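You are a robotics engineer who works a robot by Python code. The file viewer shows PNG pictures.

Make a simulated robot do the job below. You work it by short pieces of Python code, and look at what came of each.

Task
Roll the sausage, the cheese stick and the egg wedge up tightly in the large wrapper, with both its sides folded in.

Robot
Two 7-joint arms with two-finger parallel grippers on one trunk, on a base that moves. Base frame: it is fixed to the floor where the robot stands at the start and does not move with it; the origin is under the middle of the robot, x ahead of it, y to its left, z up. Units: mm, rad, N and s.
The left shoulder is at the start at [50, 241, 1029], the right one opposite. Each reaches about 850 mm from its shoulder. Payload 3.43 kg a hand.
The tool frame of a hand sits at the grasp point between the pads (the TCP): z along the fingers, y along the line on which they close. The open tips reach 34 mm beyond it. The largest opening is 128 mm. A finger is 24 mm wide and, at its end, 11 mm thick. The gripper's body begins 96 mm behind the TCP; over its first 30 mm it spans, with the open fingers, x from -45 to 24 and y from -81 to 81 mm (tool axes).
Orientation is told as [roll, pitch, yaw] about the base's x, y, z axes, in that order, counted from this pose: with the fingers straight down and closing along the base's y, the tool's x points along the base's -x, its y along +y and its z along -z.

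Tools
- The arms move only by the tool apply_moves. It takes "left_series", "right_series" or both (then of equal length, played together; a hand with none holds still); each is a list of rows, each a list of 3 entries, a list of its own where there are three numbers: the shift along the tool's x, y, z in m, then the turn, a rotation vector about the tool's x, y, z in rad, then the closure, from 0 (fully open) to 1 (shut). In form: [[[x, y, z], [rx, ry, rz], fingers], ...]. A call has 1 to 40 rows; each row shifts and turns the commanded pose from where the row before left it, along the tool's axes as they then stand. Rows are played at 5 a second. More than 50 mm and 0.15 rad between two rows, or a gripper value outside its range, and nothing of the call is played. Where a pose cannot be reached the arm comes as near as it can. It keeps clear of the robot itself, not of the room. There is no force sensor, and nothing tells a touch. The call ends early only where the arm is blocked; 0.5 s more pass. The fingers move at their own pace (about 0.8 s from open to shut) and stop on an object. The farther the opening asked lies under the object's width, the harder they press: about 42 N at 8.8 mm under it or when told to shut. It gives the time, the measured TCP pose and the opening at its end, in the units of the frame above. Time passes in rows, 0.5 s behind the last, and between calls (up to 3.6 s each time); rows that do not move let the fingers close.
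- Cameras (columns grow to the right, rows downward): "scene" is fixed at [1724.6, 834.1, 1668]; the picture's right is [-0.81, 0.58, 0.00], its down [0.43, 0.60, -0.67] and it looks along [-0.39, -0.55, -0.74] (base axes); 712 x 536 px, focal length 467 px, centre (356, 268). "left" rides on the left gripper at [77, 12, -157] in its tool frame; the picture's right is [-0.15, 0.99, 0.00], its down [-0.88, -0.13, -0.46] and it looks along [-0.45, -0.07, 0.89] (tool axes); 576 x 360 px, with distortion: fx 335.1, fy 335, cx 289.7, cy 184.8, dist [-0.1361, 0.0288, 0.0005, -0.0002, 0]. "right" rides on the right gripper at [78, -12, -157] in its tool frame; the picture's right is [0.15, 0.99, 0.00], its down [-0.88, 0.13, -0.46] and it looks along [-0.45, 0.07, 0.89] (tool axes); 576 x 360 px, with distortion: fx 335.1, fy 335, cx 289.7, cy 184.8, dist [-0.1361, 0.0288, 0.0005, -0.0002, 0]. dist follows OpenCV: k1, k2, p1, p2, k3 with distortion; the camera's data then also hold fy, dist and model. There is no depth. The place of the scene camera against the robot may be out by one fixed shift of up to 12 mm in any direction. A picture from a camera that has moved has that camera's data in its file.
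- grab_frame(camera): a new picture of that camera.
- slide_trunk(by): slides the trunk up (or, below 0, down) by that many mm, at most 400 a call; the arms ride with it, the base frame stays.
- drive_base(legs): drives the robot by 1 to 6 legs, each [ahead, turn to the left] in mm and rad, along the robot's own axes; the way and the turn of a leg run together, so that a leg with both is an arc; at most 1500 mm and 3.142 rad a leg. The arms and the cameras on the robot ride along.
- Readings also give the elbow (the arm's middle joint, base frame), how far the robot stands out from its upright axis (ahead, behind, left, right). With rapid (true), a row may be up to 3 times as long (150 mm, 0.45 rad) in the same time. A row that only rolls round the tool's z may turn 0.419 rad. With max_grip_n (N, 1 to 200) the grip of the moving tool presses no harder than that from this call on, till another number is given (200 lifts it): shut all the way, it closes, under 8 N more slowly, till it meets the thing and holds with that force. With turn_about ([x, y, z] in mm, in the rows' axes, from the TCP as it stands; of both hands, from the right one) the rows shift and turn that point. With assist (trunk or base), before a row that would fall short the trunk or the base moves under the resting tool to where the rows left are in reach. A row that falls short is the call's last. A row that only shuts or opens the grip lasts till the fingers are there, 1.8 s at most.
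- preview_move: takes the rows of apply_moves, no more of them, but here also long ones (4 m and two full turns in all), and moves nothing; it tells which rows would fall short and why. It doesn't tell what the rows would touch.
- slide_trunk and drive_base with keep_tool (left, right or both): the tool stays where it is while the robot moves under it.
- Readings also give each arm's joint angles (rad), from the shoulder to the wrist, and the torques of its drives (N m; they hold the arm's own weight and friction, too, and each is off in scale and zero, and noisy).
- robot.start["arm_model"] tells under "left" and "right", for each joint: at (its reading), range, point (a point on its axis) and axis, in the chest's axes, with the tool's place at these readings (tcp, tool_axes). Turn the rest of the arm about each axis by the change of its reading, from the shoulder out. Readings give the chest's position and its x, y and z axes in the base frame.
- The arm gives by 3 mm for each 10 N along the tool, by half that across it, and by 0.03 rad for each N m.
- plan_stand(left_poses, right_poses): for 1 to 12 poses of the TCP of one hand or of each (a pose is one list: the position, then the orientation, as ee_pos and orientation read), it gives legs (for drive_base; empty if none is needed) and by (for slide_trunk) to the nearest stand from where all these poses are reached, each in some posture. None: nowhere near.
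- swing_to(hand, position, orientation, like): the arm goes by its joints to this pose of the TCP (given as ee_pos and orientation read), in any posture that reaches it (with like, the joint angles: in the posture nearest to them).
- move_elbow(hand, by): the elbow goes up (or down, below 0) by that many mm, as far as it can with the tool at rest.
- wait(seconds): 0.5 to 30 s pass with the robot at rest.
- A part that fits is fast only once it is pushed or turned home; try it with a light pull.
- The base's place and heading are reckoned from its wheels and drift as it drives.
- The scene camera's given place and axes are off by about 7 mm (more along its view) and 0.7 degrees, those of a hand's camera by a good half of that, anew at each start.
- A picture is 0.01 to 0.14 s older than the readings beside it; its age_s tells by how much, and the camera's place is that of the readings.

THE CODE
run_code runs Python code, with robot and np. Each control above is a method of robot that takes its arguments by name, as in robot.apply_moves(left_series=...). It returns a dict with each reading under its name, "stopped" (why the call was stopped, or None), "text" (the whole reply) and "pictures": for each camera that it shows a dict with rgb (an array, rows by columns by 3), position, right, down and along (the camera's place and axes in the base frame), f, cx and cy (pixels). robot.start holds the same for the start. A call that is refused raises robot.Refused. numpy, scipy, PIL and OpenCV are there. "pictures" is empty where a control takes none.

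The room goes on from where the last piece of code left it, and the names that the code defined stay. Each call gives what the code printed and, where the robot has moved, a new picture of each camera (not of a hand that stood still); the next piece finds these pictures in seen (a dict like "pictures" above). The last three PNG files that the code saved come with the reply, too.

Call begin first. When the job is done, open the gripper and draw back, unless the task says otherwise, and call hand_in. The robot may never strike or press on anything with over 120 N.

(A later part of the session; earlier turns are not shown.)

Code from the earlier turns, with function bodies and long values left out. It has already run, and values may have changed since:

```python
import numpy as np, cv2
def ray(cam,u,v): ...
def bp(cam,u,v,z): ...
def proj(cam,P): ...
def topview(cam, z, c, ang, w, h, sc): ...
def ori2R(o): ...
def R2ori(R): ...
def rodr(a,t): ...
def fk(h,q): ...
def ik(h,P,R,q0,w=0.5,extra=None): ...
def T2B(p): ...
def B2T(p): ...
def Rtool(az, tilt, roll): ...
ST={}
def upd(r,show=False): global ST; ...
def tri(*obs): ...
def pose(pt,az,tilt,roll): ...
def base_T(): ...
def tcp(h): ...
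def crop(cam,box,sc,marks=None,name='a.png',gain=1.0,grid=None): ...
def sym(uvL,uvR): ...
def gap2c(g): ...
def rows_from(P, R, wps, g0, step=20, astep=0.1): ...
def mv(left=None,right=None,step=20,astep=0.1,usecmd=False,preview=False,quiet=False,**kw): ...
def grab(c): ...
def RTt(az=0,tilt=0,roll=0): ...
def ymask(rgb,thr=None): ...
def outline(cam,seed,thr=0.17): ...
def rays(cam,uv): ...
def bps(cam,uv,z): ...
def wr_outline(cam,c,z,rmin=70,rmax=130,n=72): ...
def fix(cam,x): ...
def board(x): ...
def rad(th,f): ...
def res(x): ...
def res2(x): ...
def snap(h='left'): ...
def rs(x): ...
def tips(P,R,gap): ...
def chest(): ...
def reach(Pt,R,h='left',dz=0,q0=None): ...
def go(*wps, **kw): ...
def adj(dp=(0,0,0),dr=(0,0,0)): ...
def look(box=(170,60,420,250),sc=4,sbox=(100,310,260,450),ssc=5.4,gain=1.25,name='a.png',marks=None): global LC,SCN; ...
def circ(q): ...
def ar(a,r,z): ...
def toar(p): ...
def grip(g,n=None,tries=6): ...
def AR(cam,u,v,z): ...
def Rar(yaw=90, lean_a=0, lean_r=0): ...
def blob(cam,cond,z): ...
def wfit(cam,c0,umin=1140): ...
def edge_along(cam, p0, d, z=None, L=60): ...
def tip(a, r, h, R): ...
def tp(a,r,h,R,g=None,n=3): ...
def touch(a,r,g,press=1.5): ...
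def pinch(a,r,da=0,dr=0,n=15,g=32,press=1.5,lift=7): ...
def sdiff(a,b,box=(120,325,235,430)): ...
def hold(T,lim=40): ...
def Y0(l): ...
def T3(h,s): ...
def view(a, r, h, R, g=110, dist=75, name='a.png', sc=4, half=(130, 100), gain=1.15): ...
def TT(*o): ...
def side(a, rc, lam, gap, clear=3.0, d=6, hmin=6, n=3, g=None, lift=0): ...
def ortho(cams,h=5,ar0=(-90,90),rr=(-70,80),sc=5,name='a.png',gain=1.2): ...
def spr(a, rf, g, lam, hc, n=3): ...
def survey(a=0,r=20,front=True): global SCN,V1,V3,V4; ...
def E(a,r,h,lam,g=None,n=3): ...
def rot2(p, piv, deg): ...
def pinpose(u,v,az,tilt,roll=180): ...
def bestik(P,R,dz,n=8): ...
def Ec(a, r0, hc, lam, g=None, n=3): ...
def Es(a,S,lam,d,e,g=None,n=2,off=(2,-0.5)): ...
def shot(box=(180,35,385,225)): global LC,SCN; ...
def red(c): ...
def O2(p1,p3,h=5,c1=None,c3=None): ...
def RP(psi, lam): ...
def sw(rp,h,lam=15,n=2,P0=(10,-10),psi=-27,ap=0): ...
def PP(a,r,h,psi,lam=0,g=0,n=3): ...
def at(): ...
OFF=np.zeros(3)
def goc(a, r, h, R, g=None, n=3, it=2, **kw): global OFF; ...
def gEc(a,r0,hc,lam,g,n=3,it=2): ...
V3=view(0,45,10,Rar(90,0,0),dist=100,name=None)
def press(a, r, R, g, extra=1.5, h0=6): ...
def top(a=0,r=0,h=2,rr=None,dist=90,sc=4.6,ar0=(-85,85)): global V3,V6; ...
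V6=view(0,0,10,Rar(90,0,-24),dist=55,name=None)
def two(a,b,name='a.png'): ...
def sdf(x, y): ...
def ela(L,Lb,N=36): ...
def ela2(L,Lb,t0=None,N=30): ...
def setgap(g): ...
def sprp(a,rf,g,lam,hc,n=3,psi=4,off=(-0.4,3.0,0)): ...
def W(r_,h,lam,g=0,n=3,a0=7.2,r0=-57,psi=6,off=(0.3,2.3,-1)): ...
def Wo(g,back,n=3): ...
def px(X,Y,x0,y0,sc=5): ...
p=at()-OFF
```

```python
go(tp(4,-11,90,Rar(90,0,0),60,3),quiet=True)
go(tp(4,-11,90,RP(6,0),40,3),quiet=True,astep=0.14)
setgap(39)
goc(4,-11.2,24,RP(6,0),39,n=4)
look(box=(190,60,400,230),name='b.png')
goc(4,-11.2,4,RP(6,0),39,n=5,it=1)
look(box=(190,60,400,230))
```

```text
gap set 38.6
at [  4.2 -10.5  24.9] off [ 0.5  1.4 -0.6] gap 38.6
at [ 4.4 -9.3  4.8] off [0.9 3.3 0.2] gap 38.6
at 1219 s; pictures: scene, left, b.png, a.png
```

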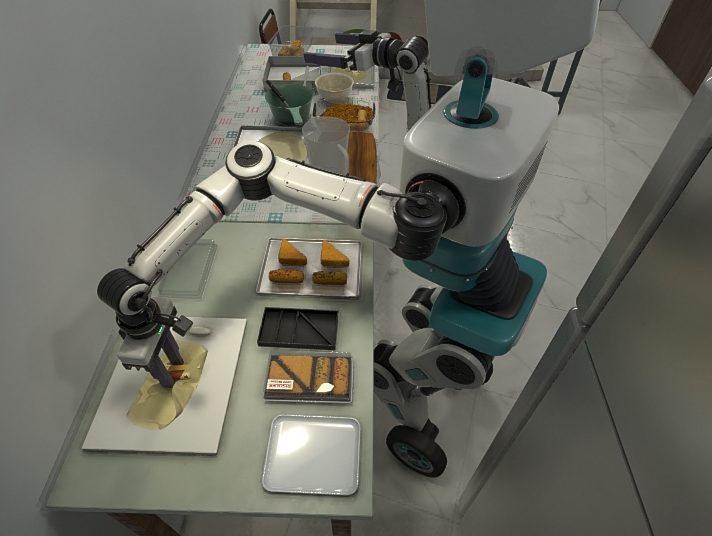

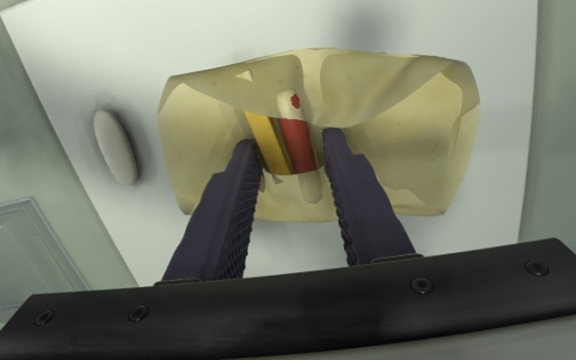

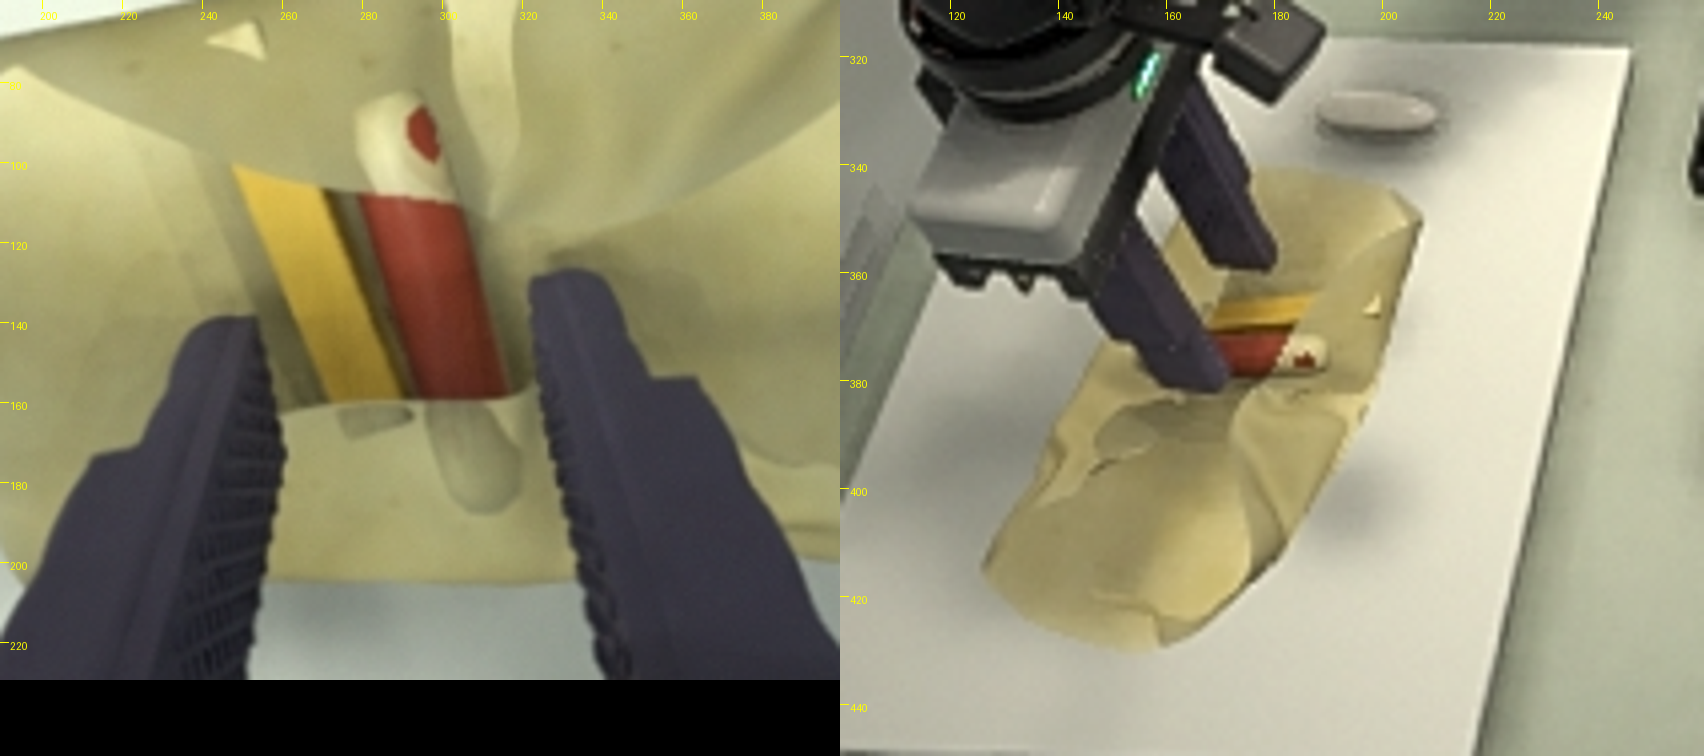

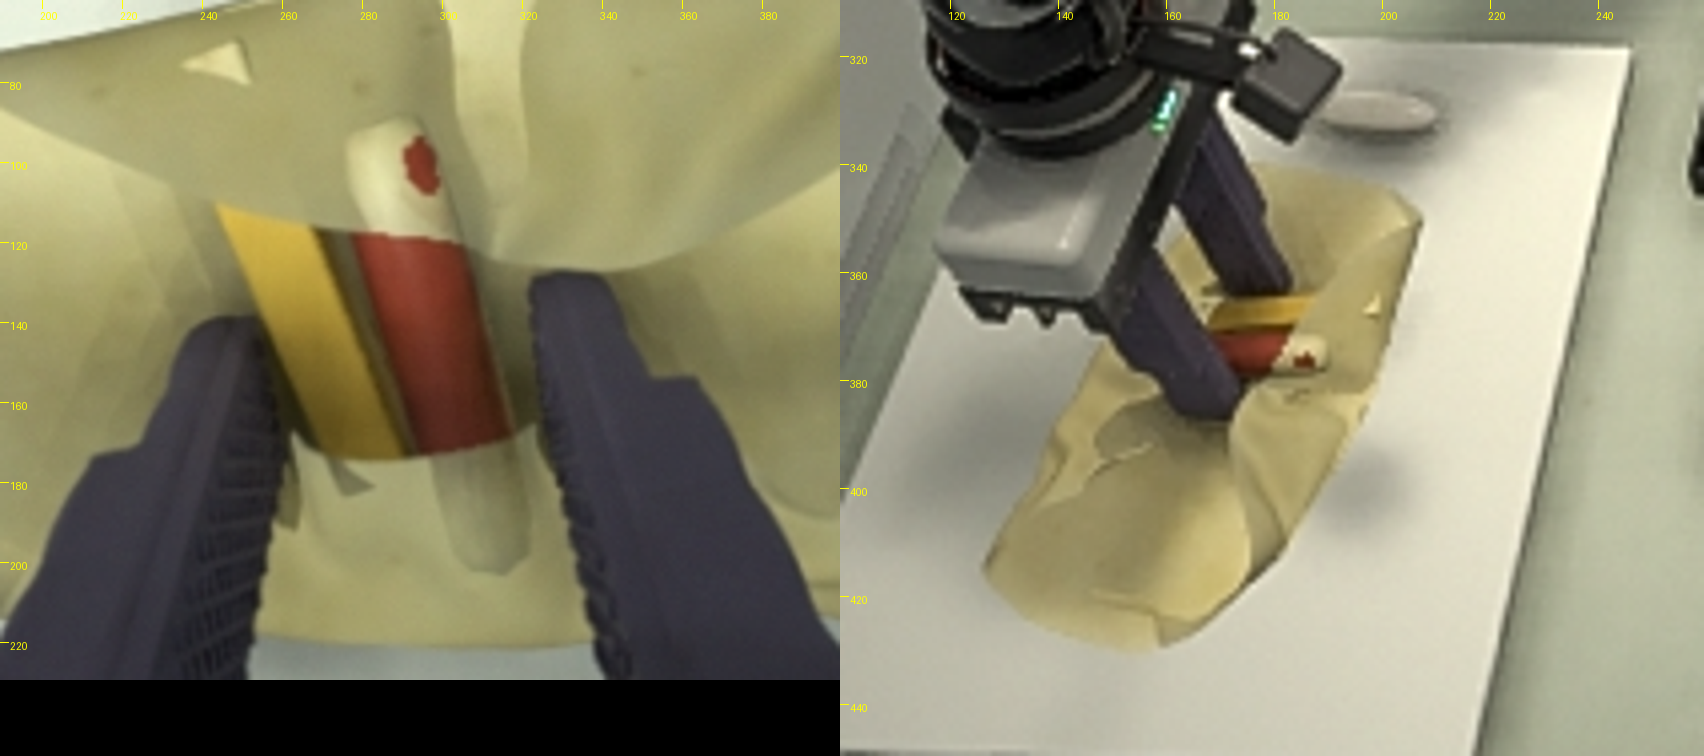

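```python
goc(2.8,-9,3.6,RP(6,0),39,n=3,it=1)
grip(0,4,tries=10);print(at())
look(box=(190,60,400,230),name='b.png')
p=at()-OFF
go(tp(p[0],p[1]+0.7,p[2]+3.8,RP(6,0),0,3),quiet=True);print(at(),ST['left_finger_gap'])
look(box=(190,60,400,230))
```

```text
at [  3.7 -10.3   3. ] off [ 1.8  2.  -0.4] gap 38.6
gap 27.7
[ 4.  -8.9  2.1]
[ 3.  -8.1  4.8] 27.7
at 1224 s; pictures: scene, left, b.png, a.png
```

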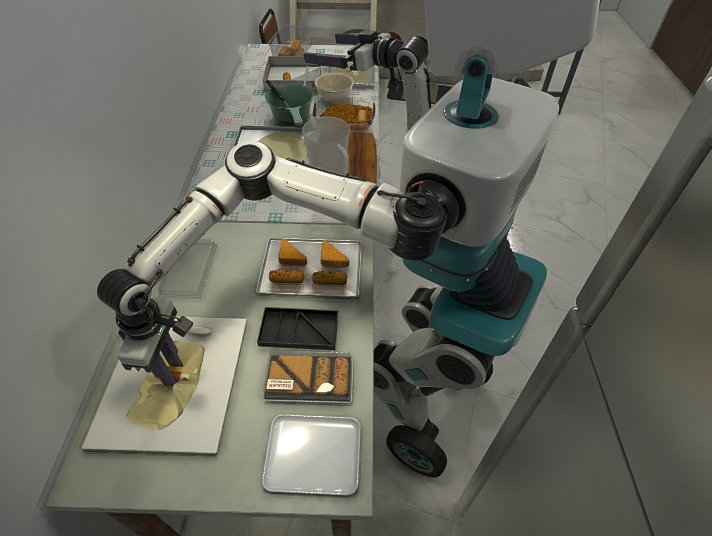

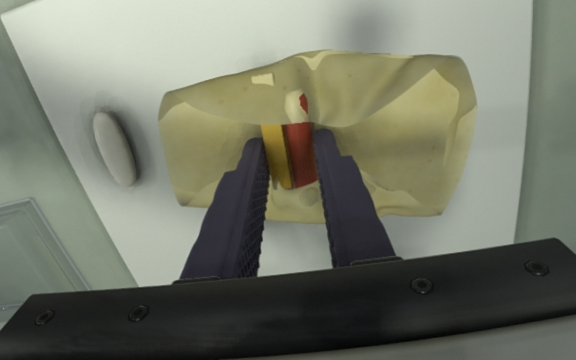

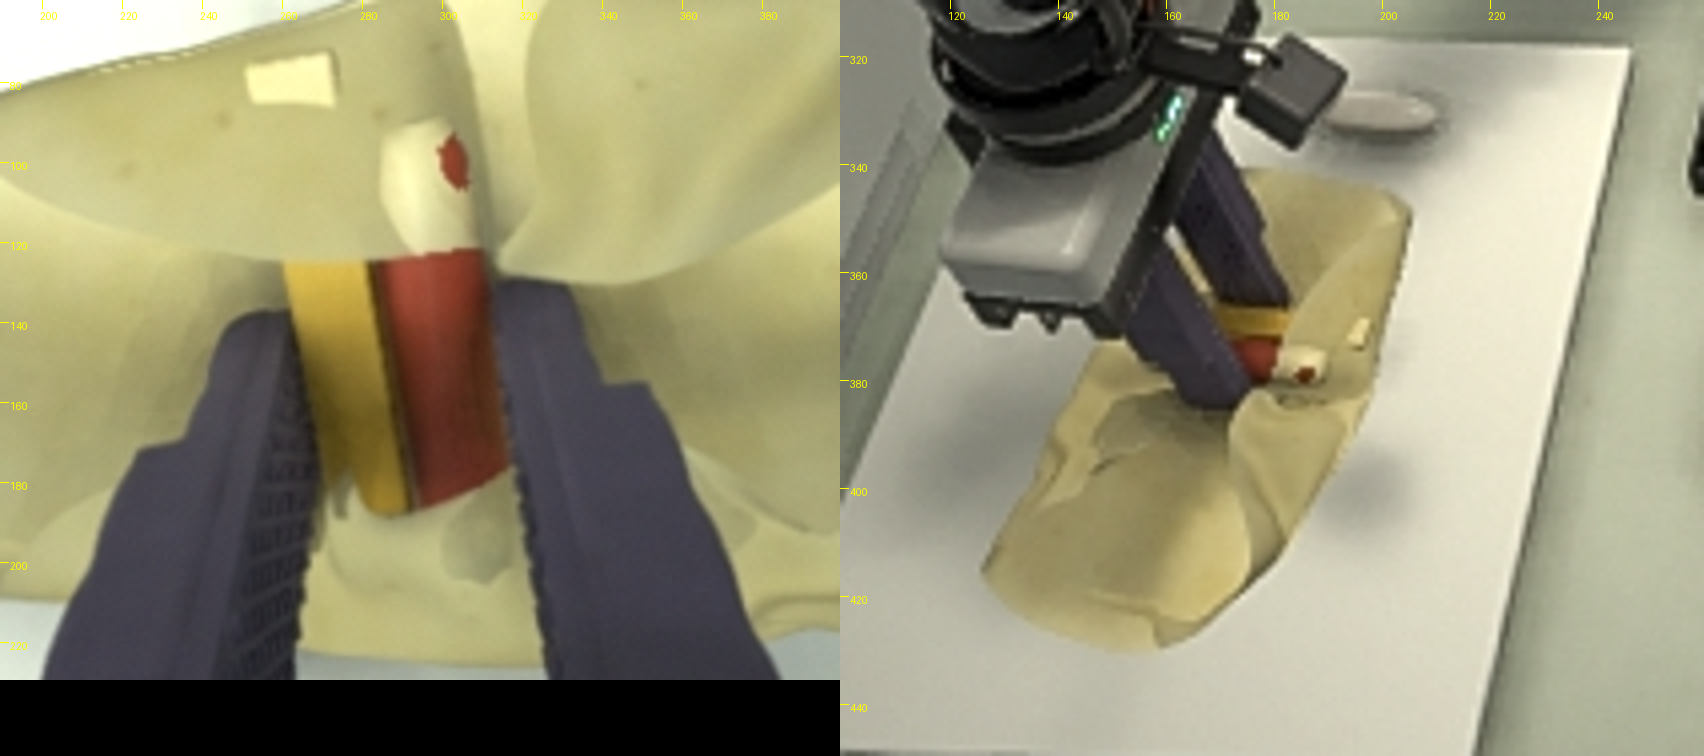

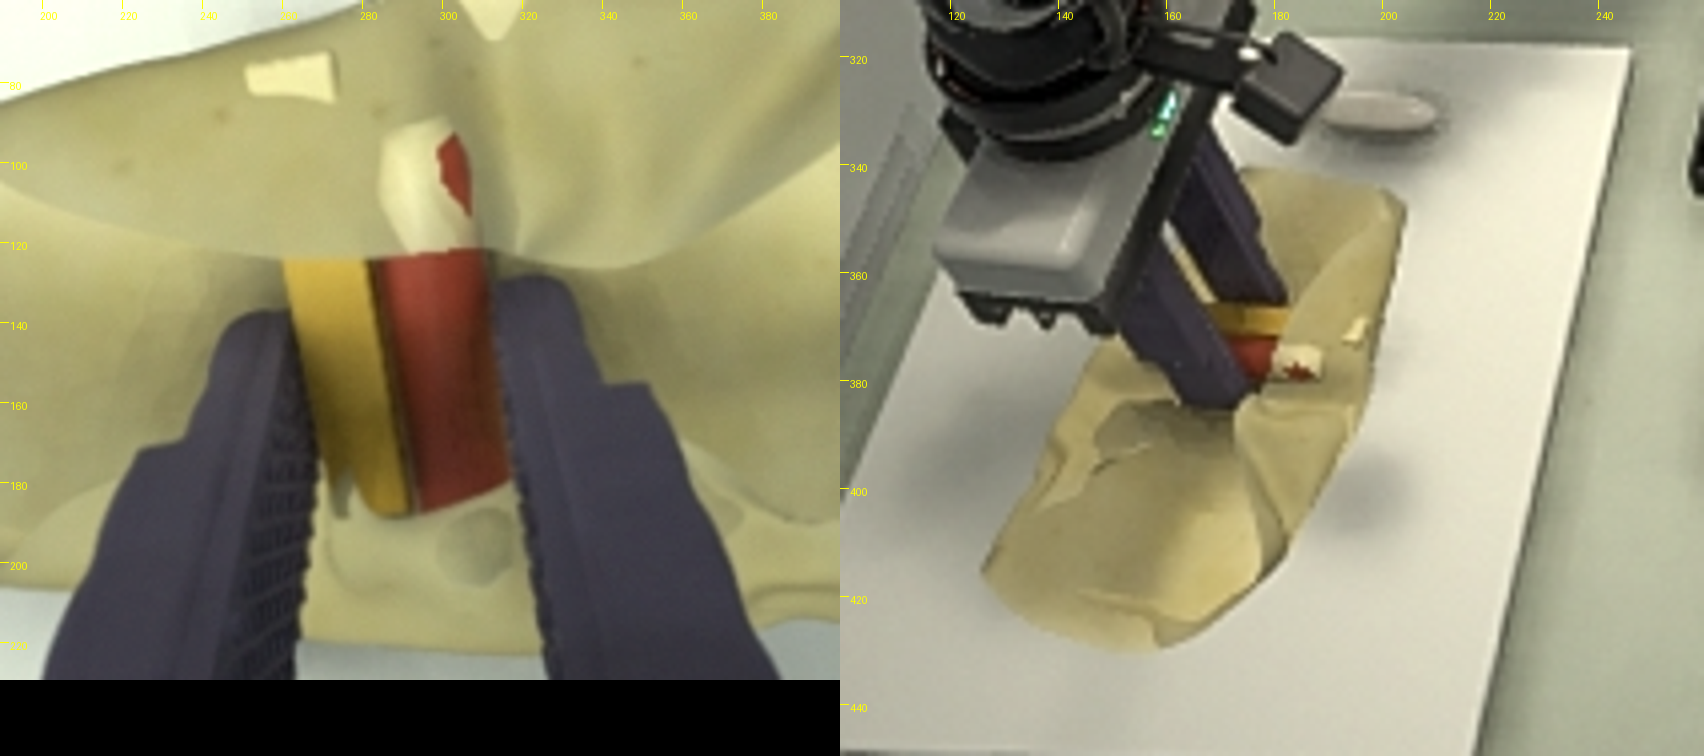

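```python
p=np.array([3,-8.1,4.8])-np.array([0.8,2.5,-1.0])
go(tp(p[0],p[1],p[2]+2,RP(6,0),0,2),tp(p[0]+0.5,p[1]+1.5,p[2]+2,RP(0,0),0,2),tp(p[0]+0.5,p[1]+1.5,p[2]+2,RP(0,0),0,1),quiet=True);print(at(),ST['left_finger_gap'])
look(box=(140,30,490,240),sc=3.2)
```

```text
[ 2.9 -6.9  7.7] 27.7
at 1226 s; pictures: scene, left, a.png
```

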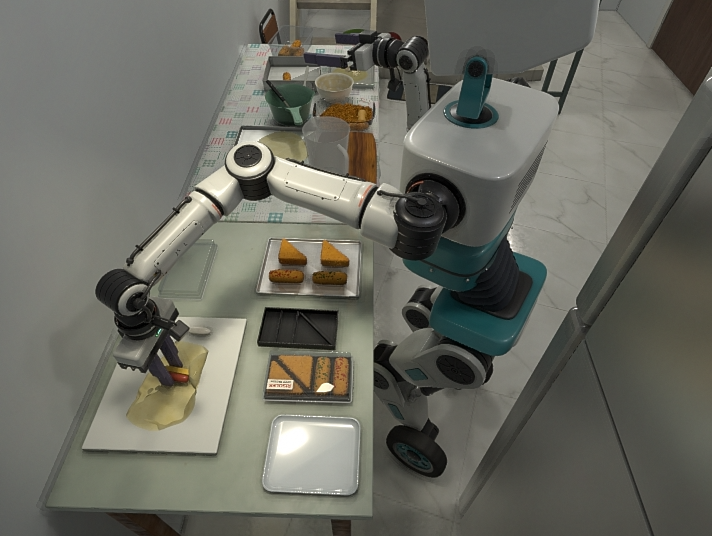

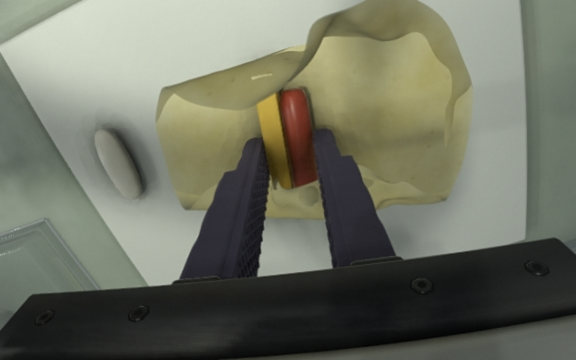

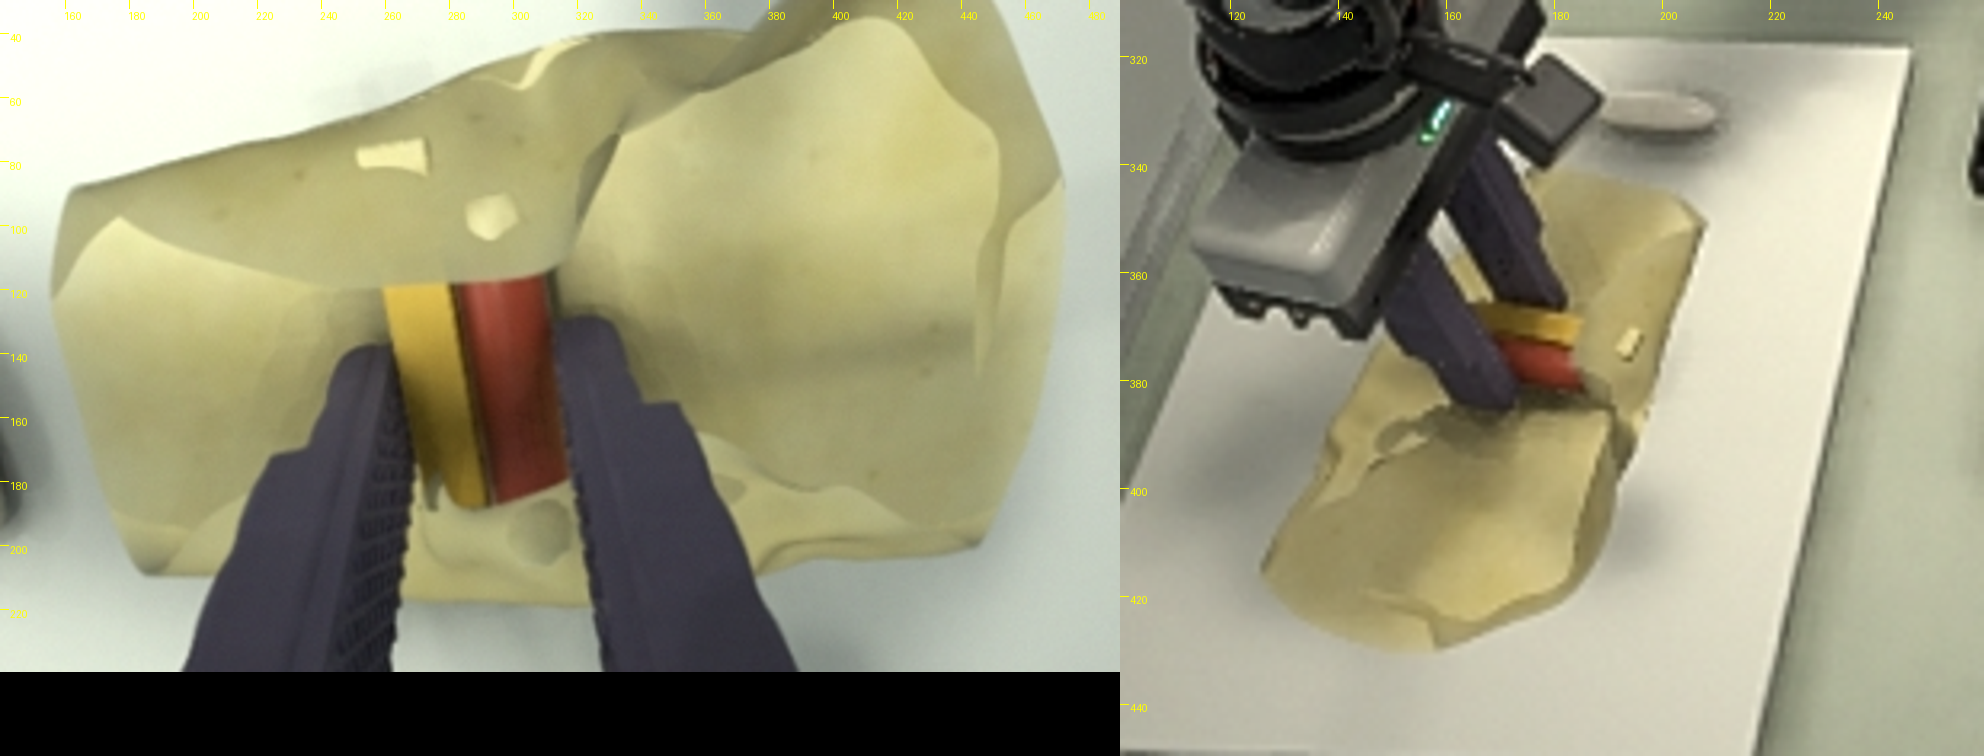

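```python
upd(robot.wait(seconds=1.0))
look(box=(120,0,520,240),sc=2.8)
```

```text
at 1227 s; pictures: scene, a.png
```

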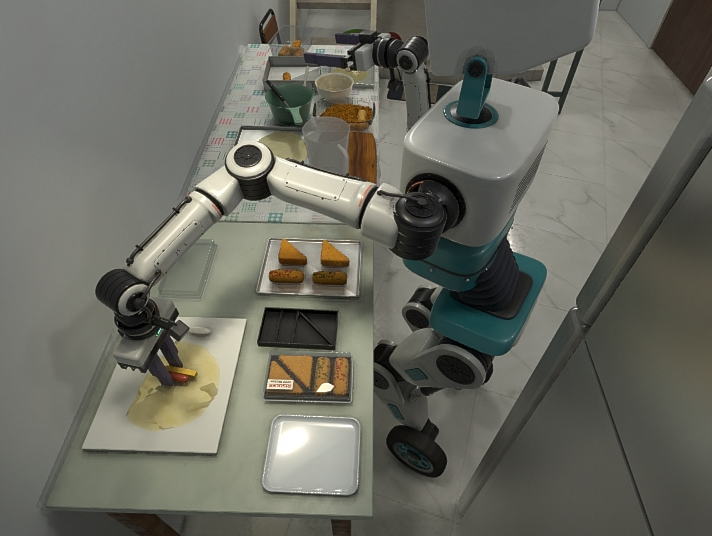

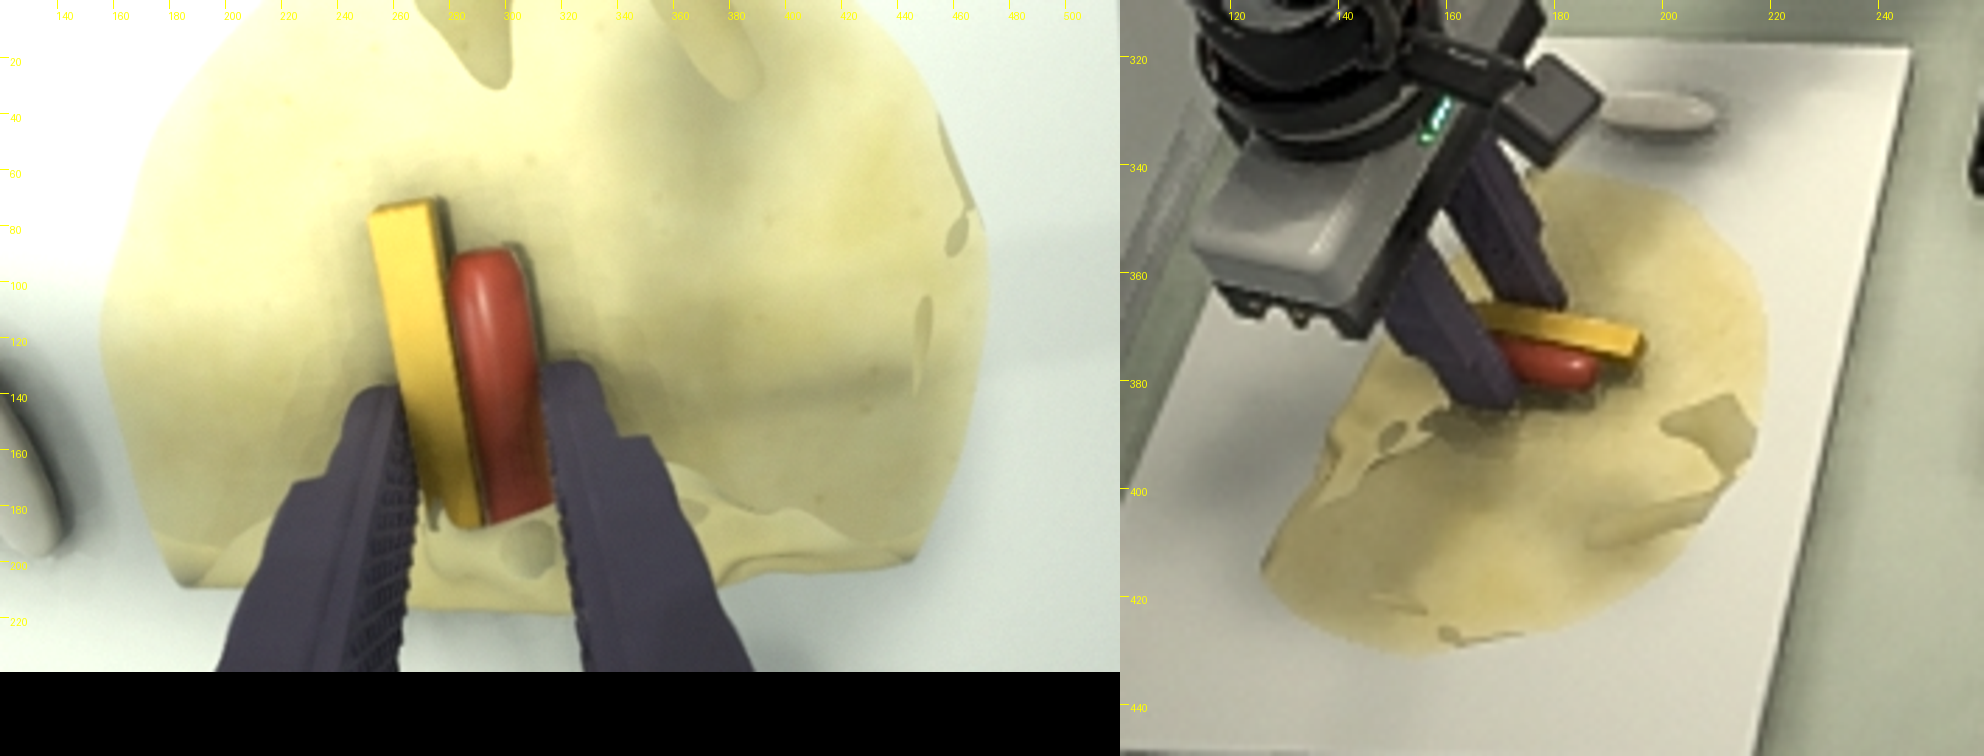

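```python
o=np.array([0.5,2.3,-0.3])
p=np.array([3,-6,4.2])-o
go(tp(*p,RP(0,0),0,3),quiet=True);print(at())
if at()[2]>4.3:
    p[2]-=at()[2]-3.7;go(tp(*p,RP(0,0),0,2),quiet=True);print(at())
setgap(36)
go(tp(p[0]-2,p[1],p[2]+10,RP(0,0),36,3),tp(p[0]-4,p[1],50,RP(0,0),36,3),quiet=True)
go(tp(0,0,90,RP(0,0),90,3),quiet=True)
go(tp(0,0,90,Rar(90,0,0),110,4),quiet=True,astep=0.14)
top(-10,5,h=2,rr=(-110,120),sc=4.0,ar0=(-115,115),dist=110)
```

```text
[ 3.4 -6.3  4.2]
gap set 35.6
at 1237 s; pictures: scene, left, a.png
```

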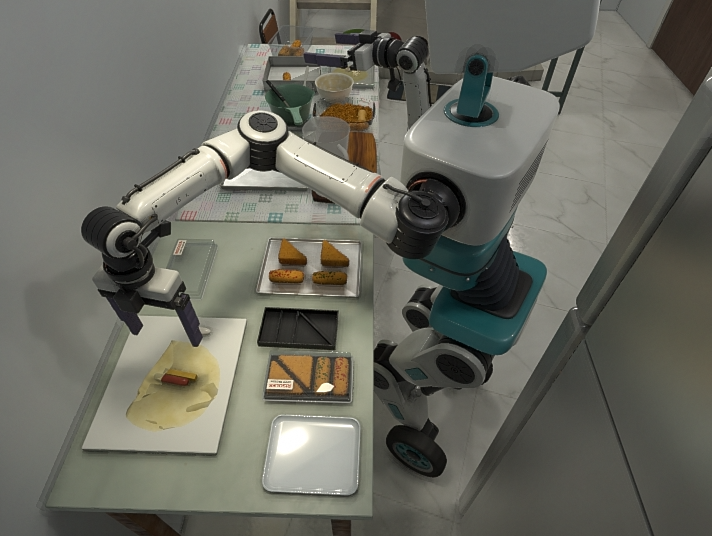

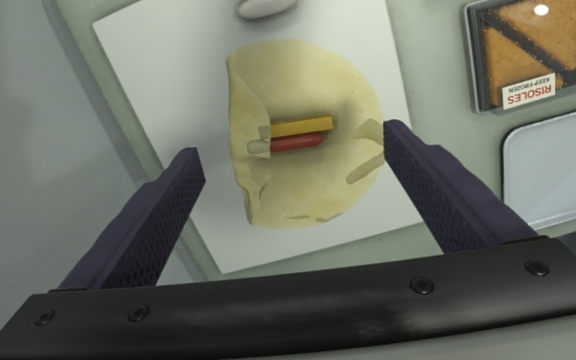

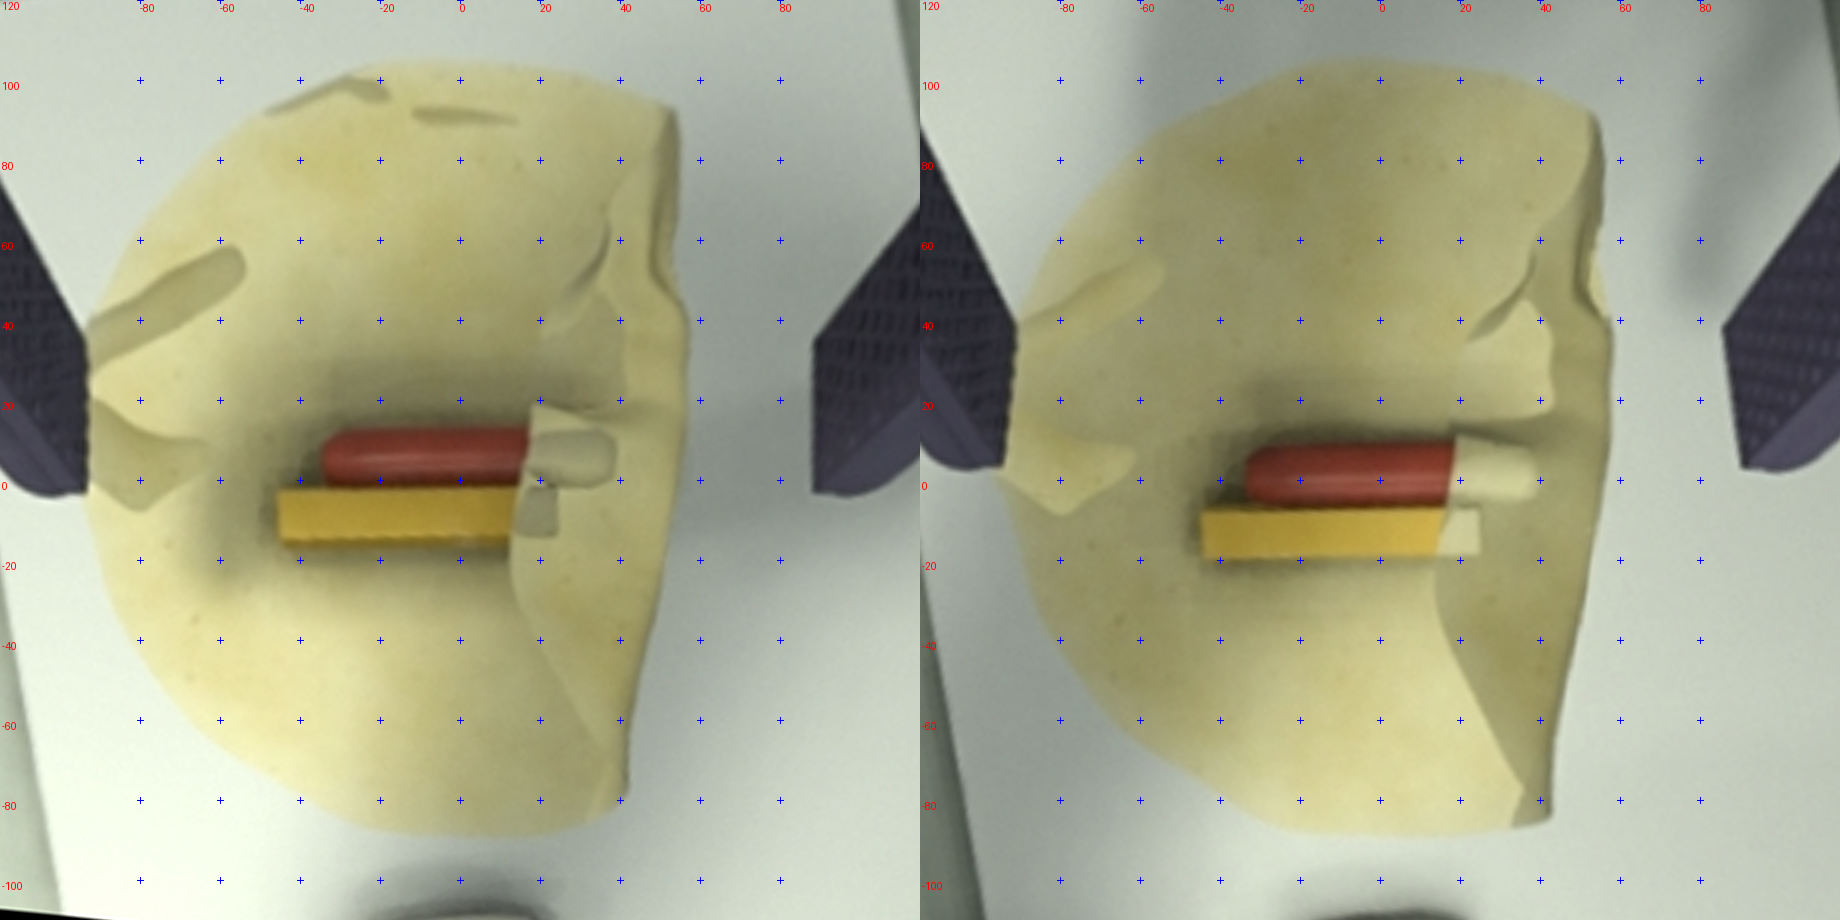

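```python
go(tp(-5,-35,90,Rar(90,0,0),30,3),quiet=True)
go(tp(-5,-35,90,Y0(0),10,3),quiet=True,astep=0.14)
setgap(0)
goc(-4,-35,20,Y0(0),0,n=4,it=1)
goc(-4,-35,3.5,Y0(0),0,n=4,it=1)
o=OFF
def P_(a,r,h,n=3,R=None,g=0): return tp(*(np.array([a,r,h])-o),Y0(0) if R is None else R,g,n)
go(P_(6,-35,4),P_(16,-35,12),P_(28,-35,20),P_(42,-35,22),quiet=True);print(at())
look(box=(120,30,520,260),sc=2.8)
```

```text
gap set 0.2
at [ -4.4 -32.8  19.3] off [ 1.4  4.2 -1.1] gap 0.2
at [ -4.1 -35.9   4.7] off [1.3 3.3 0.1] gap 0.2
[ 42.4 -34.9  22. ]
at 1248 s; pictures: scene, left, a.png
```

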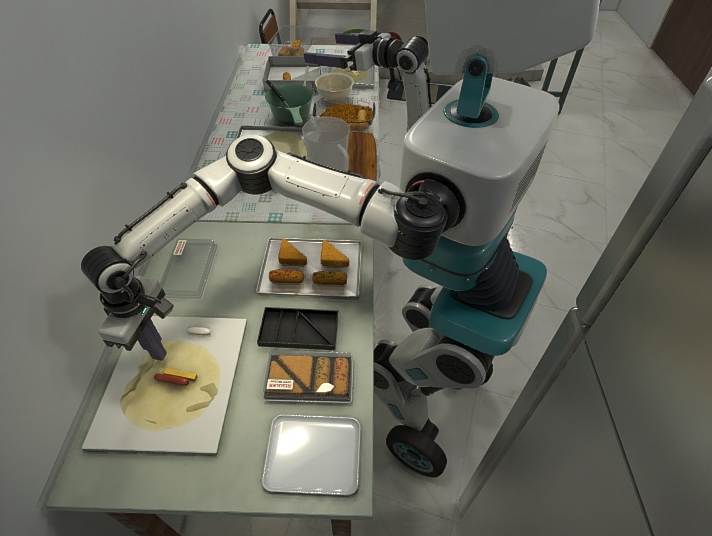

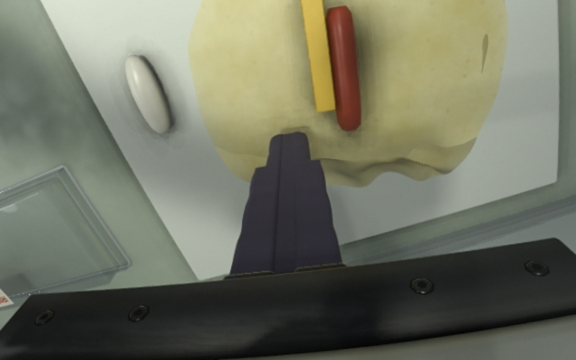

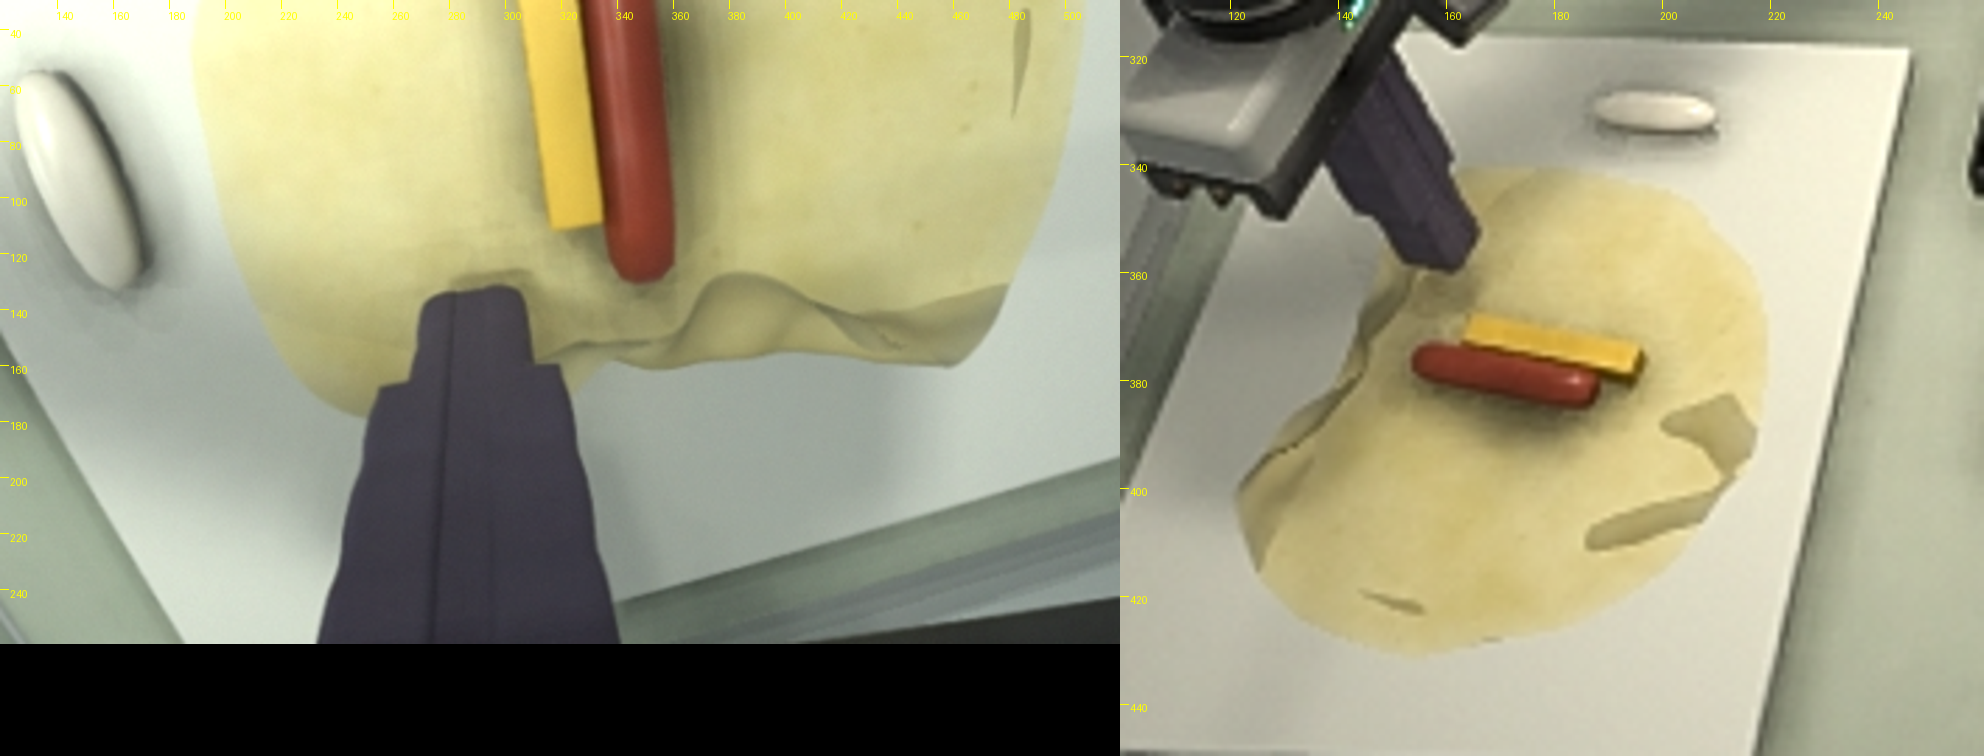

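```python
go(P_(36,-35,60),quiet=True)
go(tp(0,0,90,RP(0,0),90,3),quiet=True)
go(tp(0,0,90,Rar(90,0,0),110,4),quiet=True,astep=0.14)
top(5,5,h=2,rr=(-110,120),sc=4.0,ar0=(-115,115),dist=110)
```

```text
at 1257 s; pictures: scene, left, a.png
```

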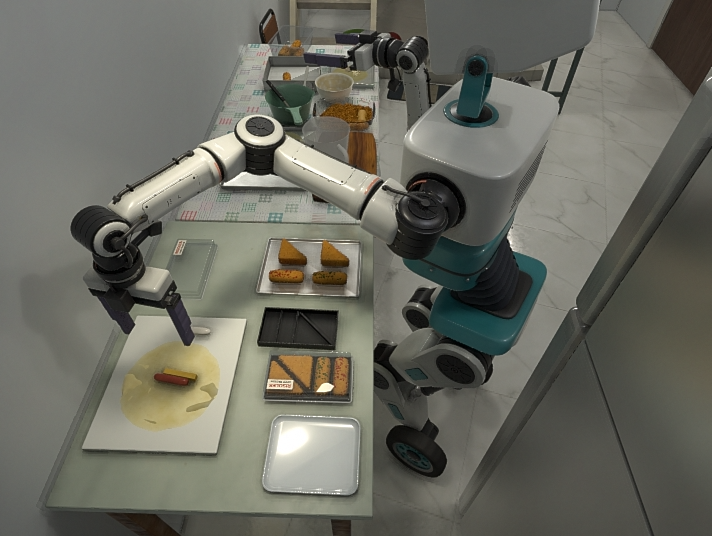

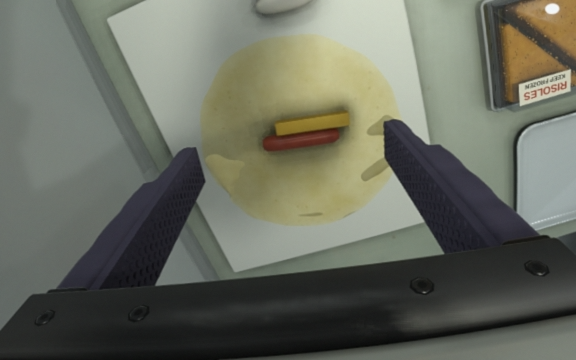

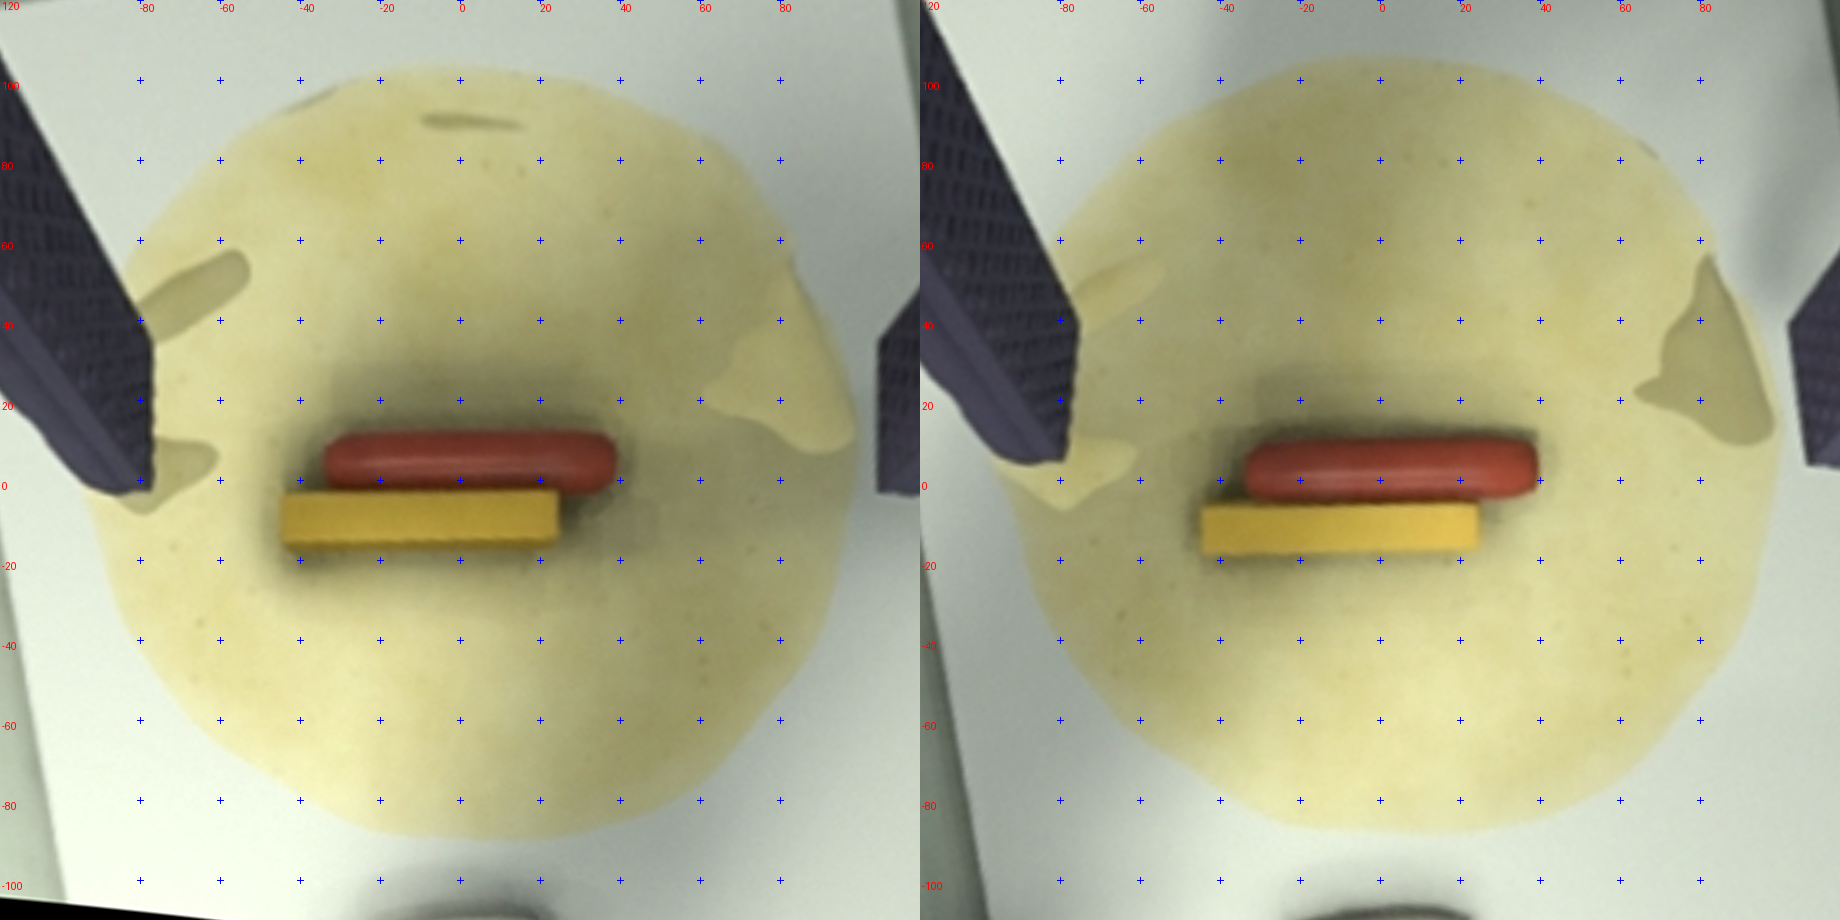

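```python
ortho([V3,V6],h=12,rr=(-40,30),ar0=(-60,60),sc=7,name='b.png')
R9_=Rar(90,0,0)
go(tp(-10,-22,60,R9_,82,4),quiet=True)
setgap(80)
goc(-10,-21.5,24,R9_,80,n=4)
goc(-10,-21.5,4,R9_,80,n=5,it=1)
look(box=(170,60,420,240))
```

```text
gap set 80.1
at [-11.2 -21.5  25.4] off [0.2 4.3 0.8] gap 80.1
at [-10.2 -21.1   2.2] off [-0.   4.7 -1. ] gap 80.1
at 1262 s; pictures: scene, left, b.png, a.png
```

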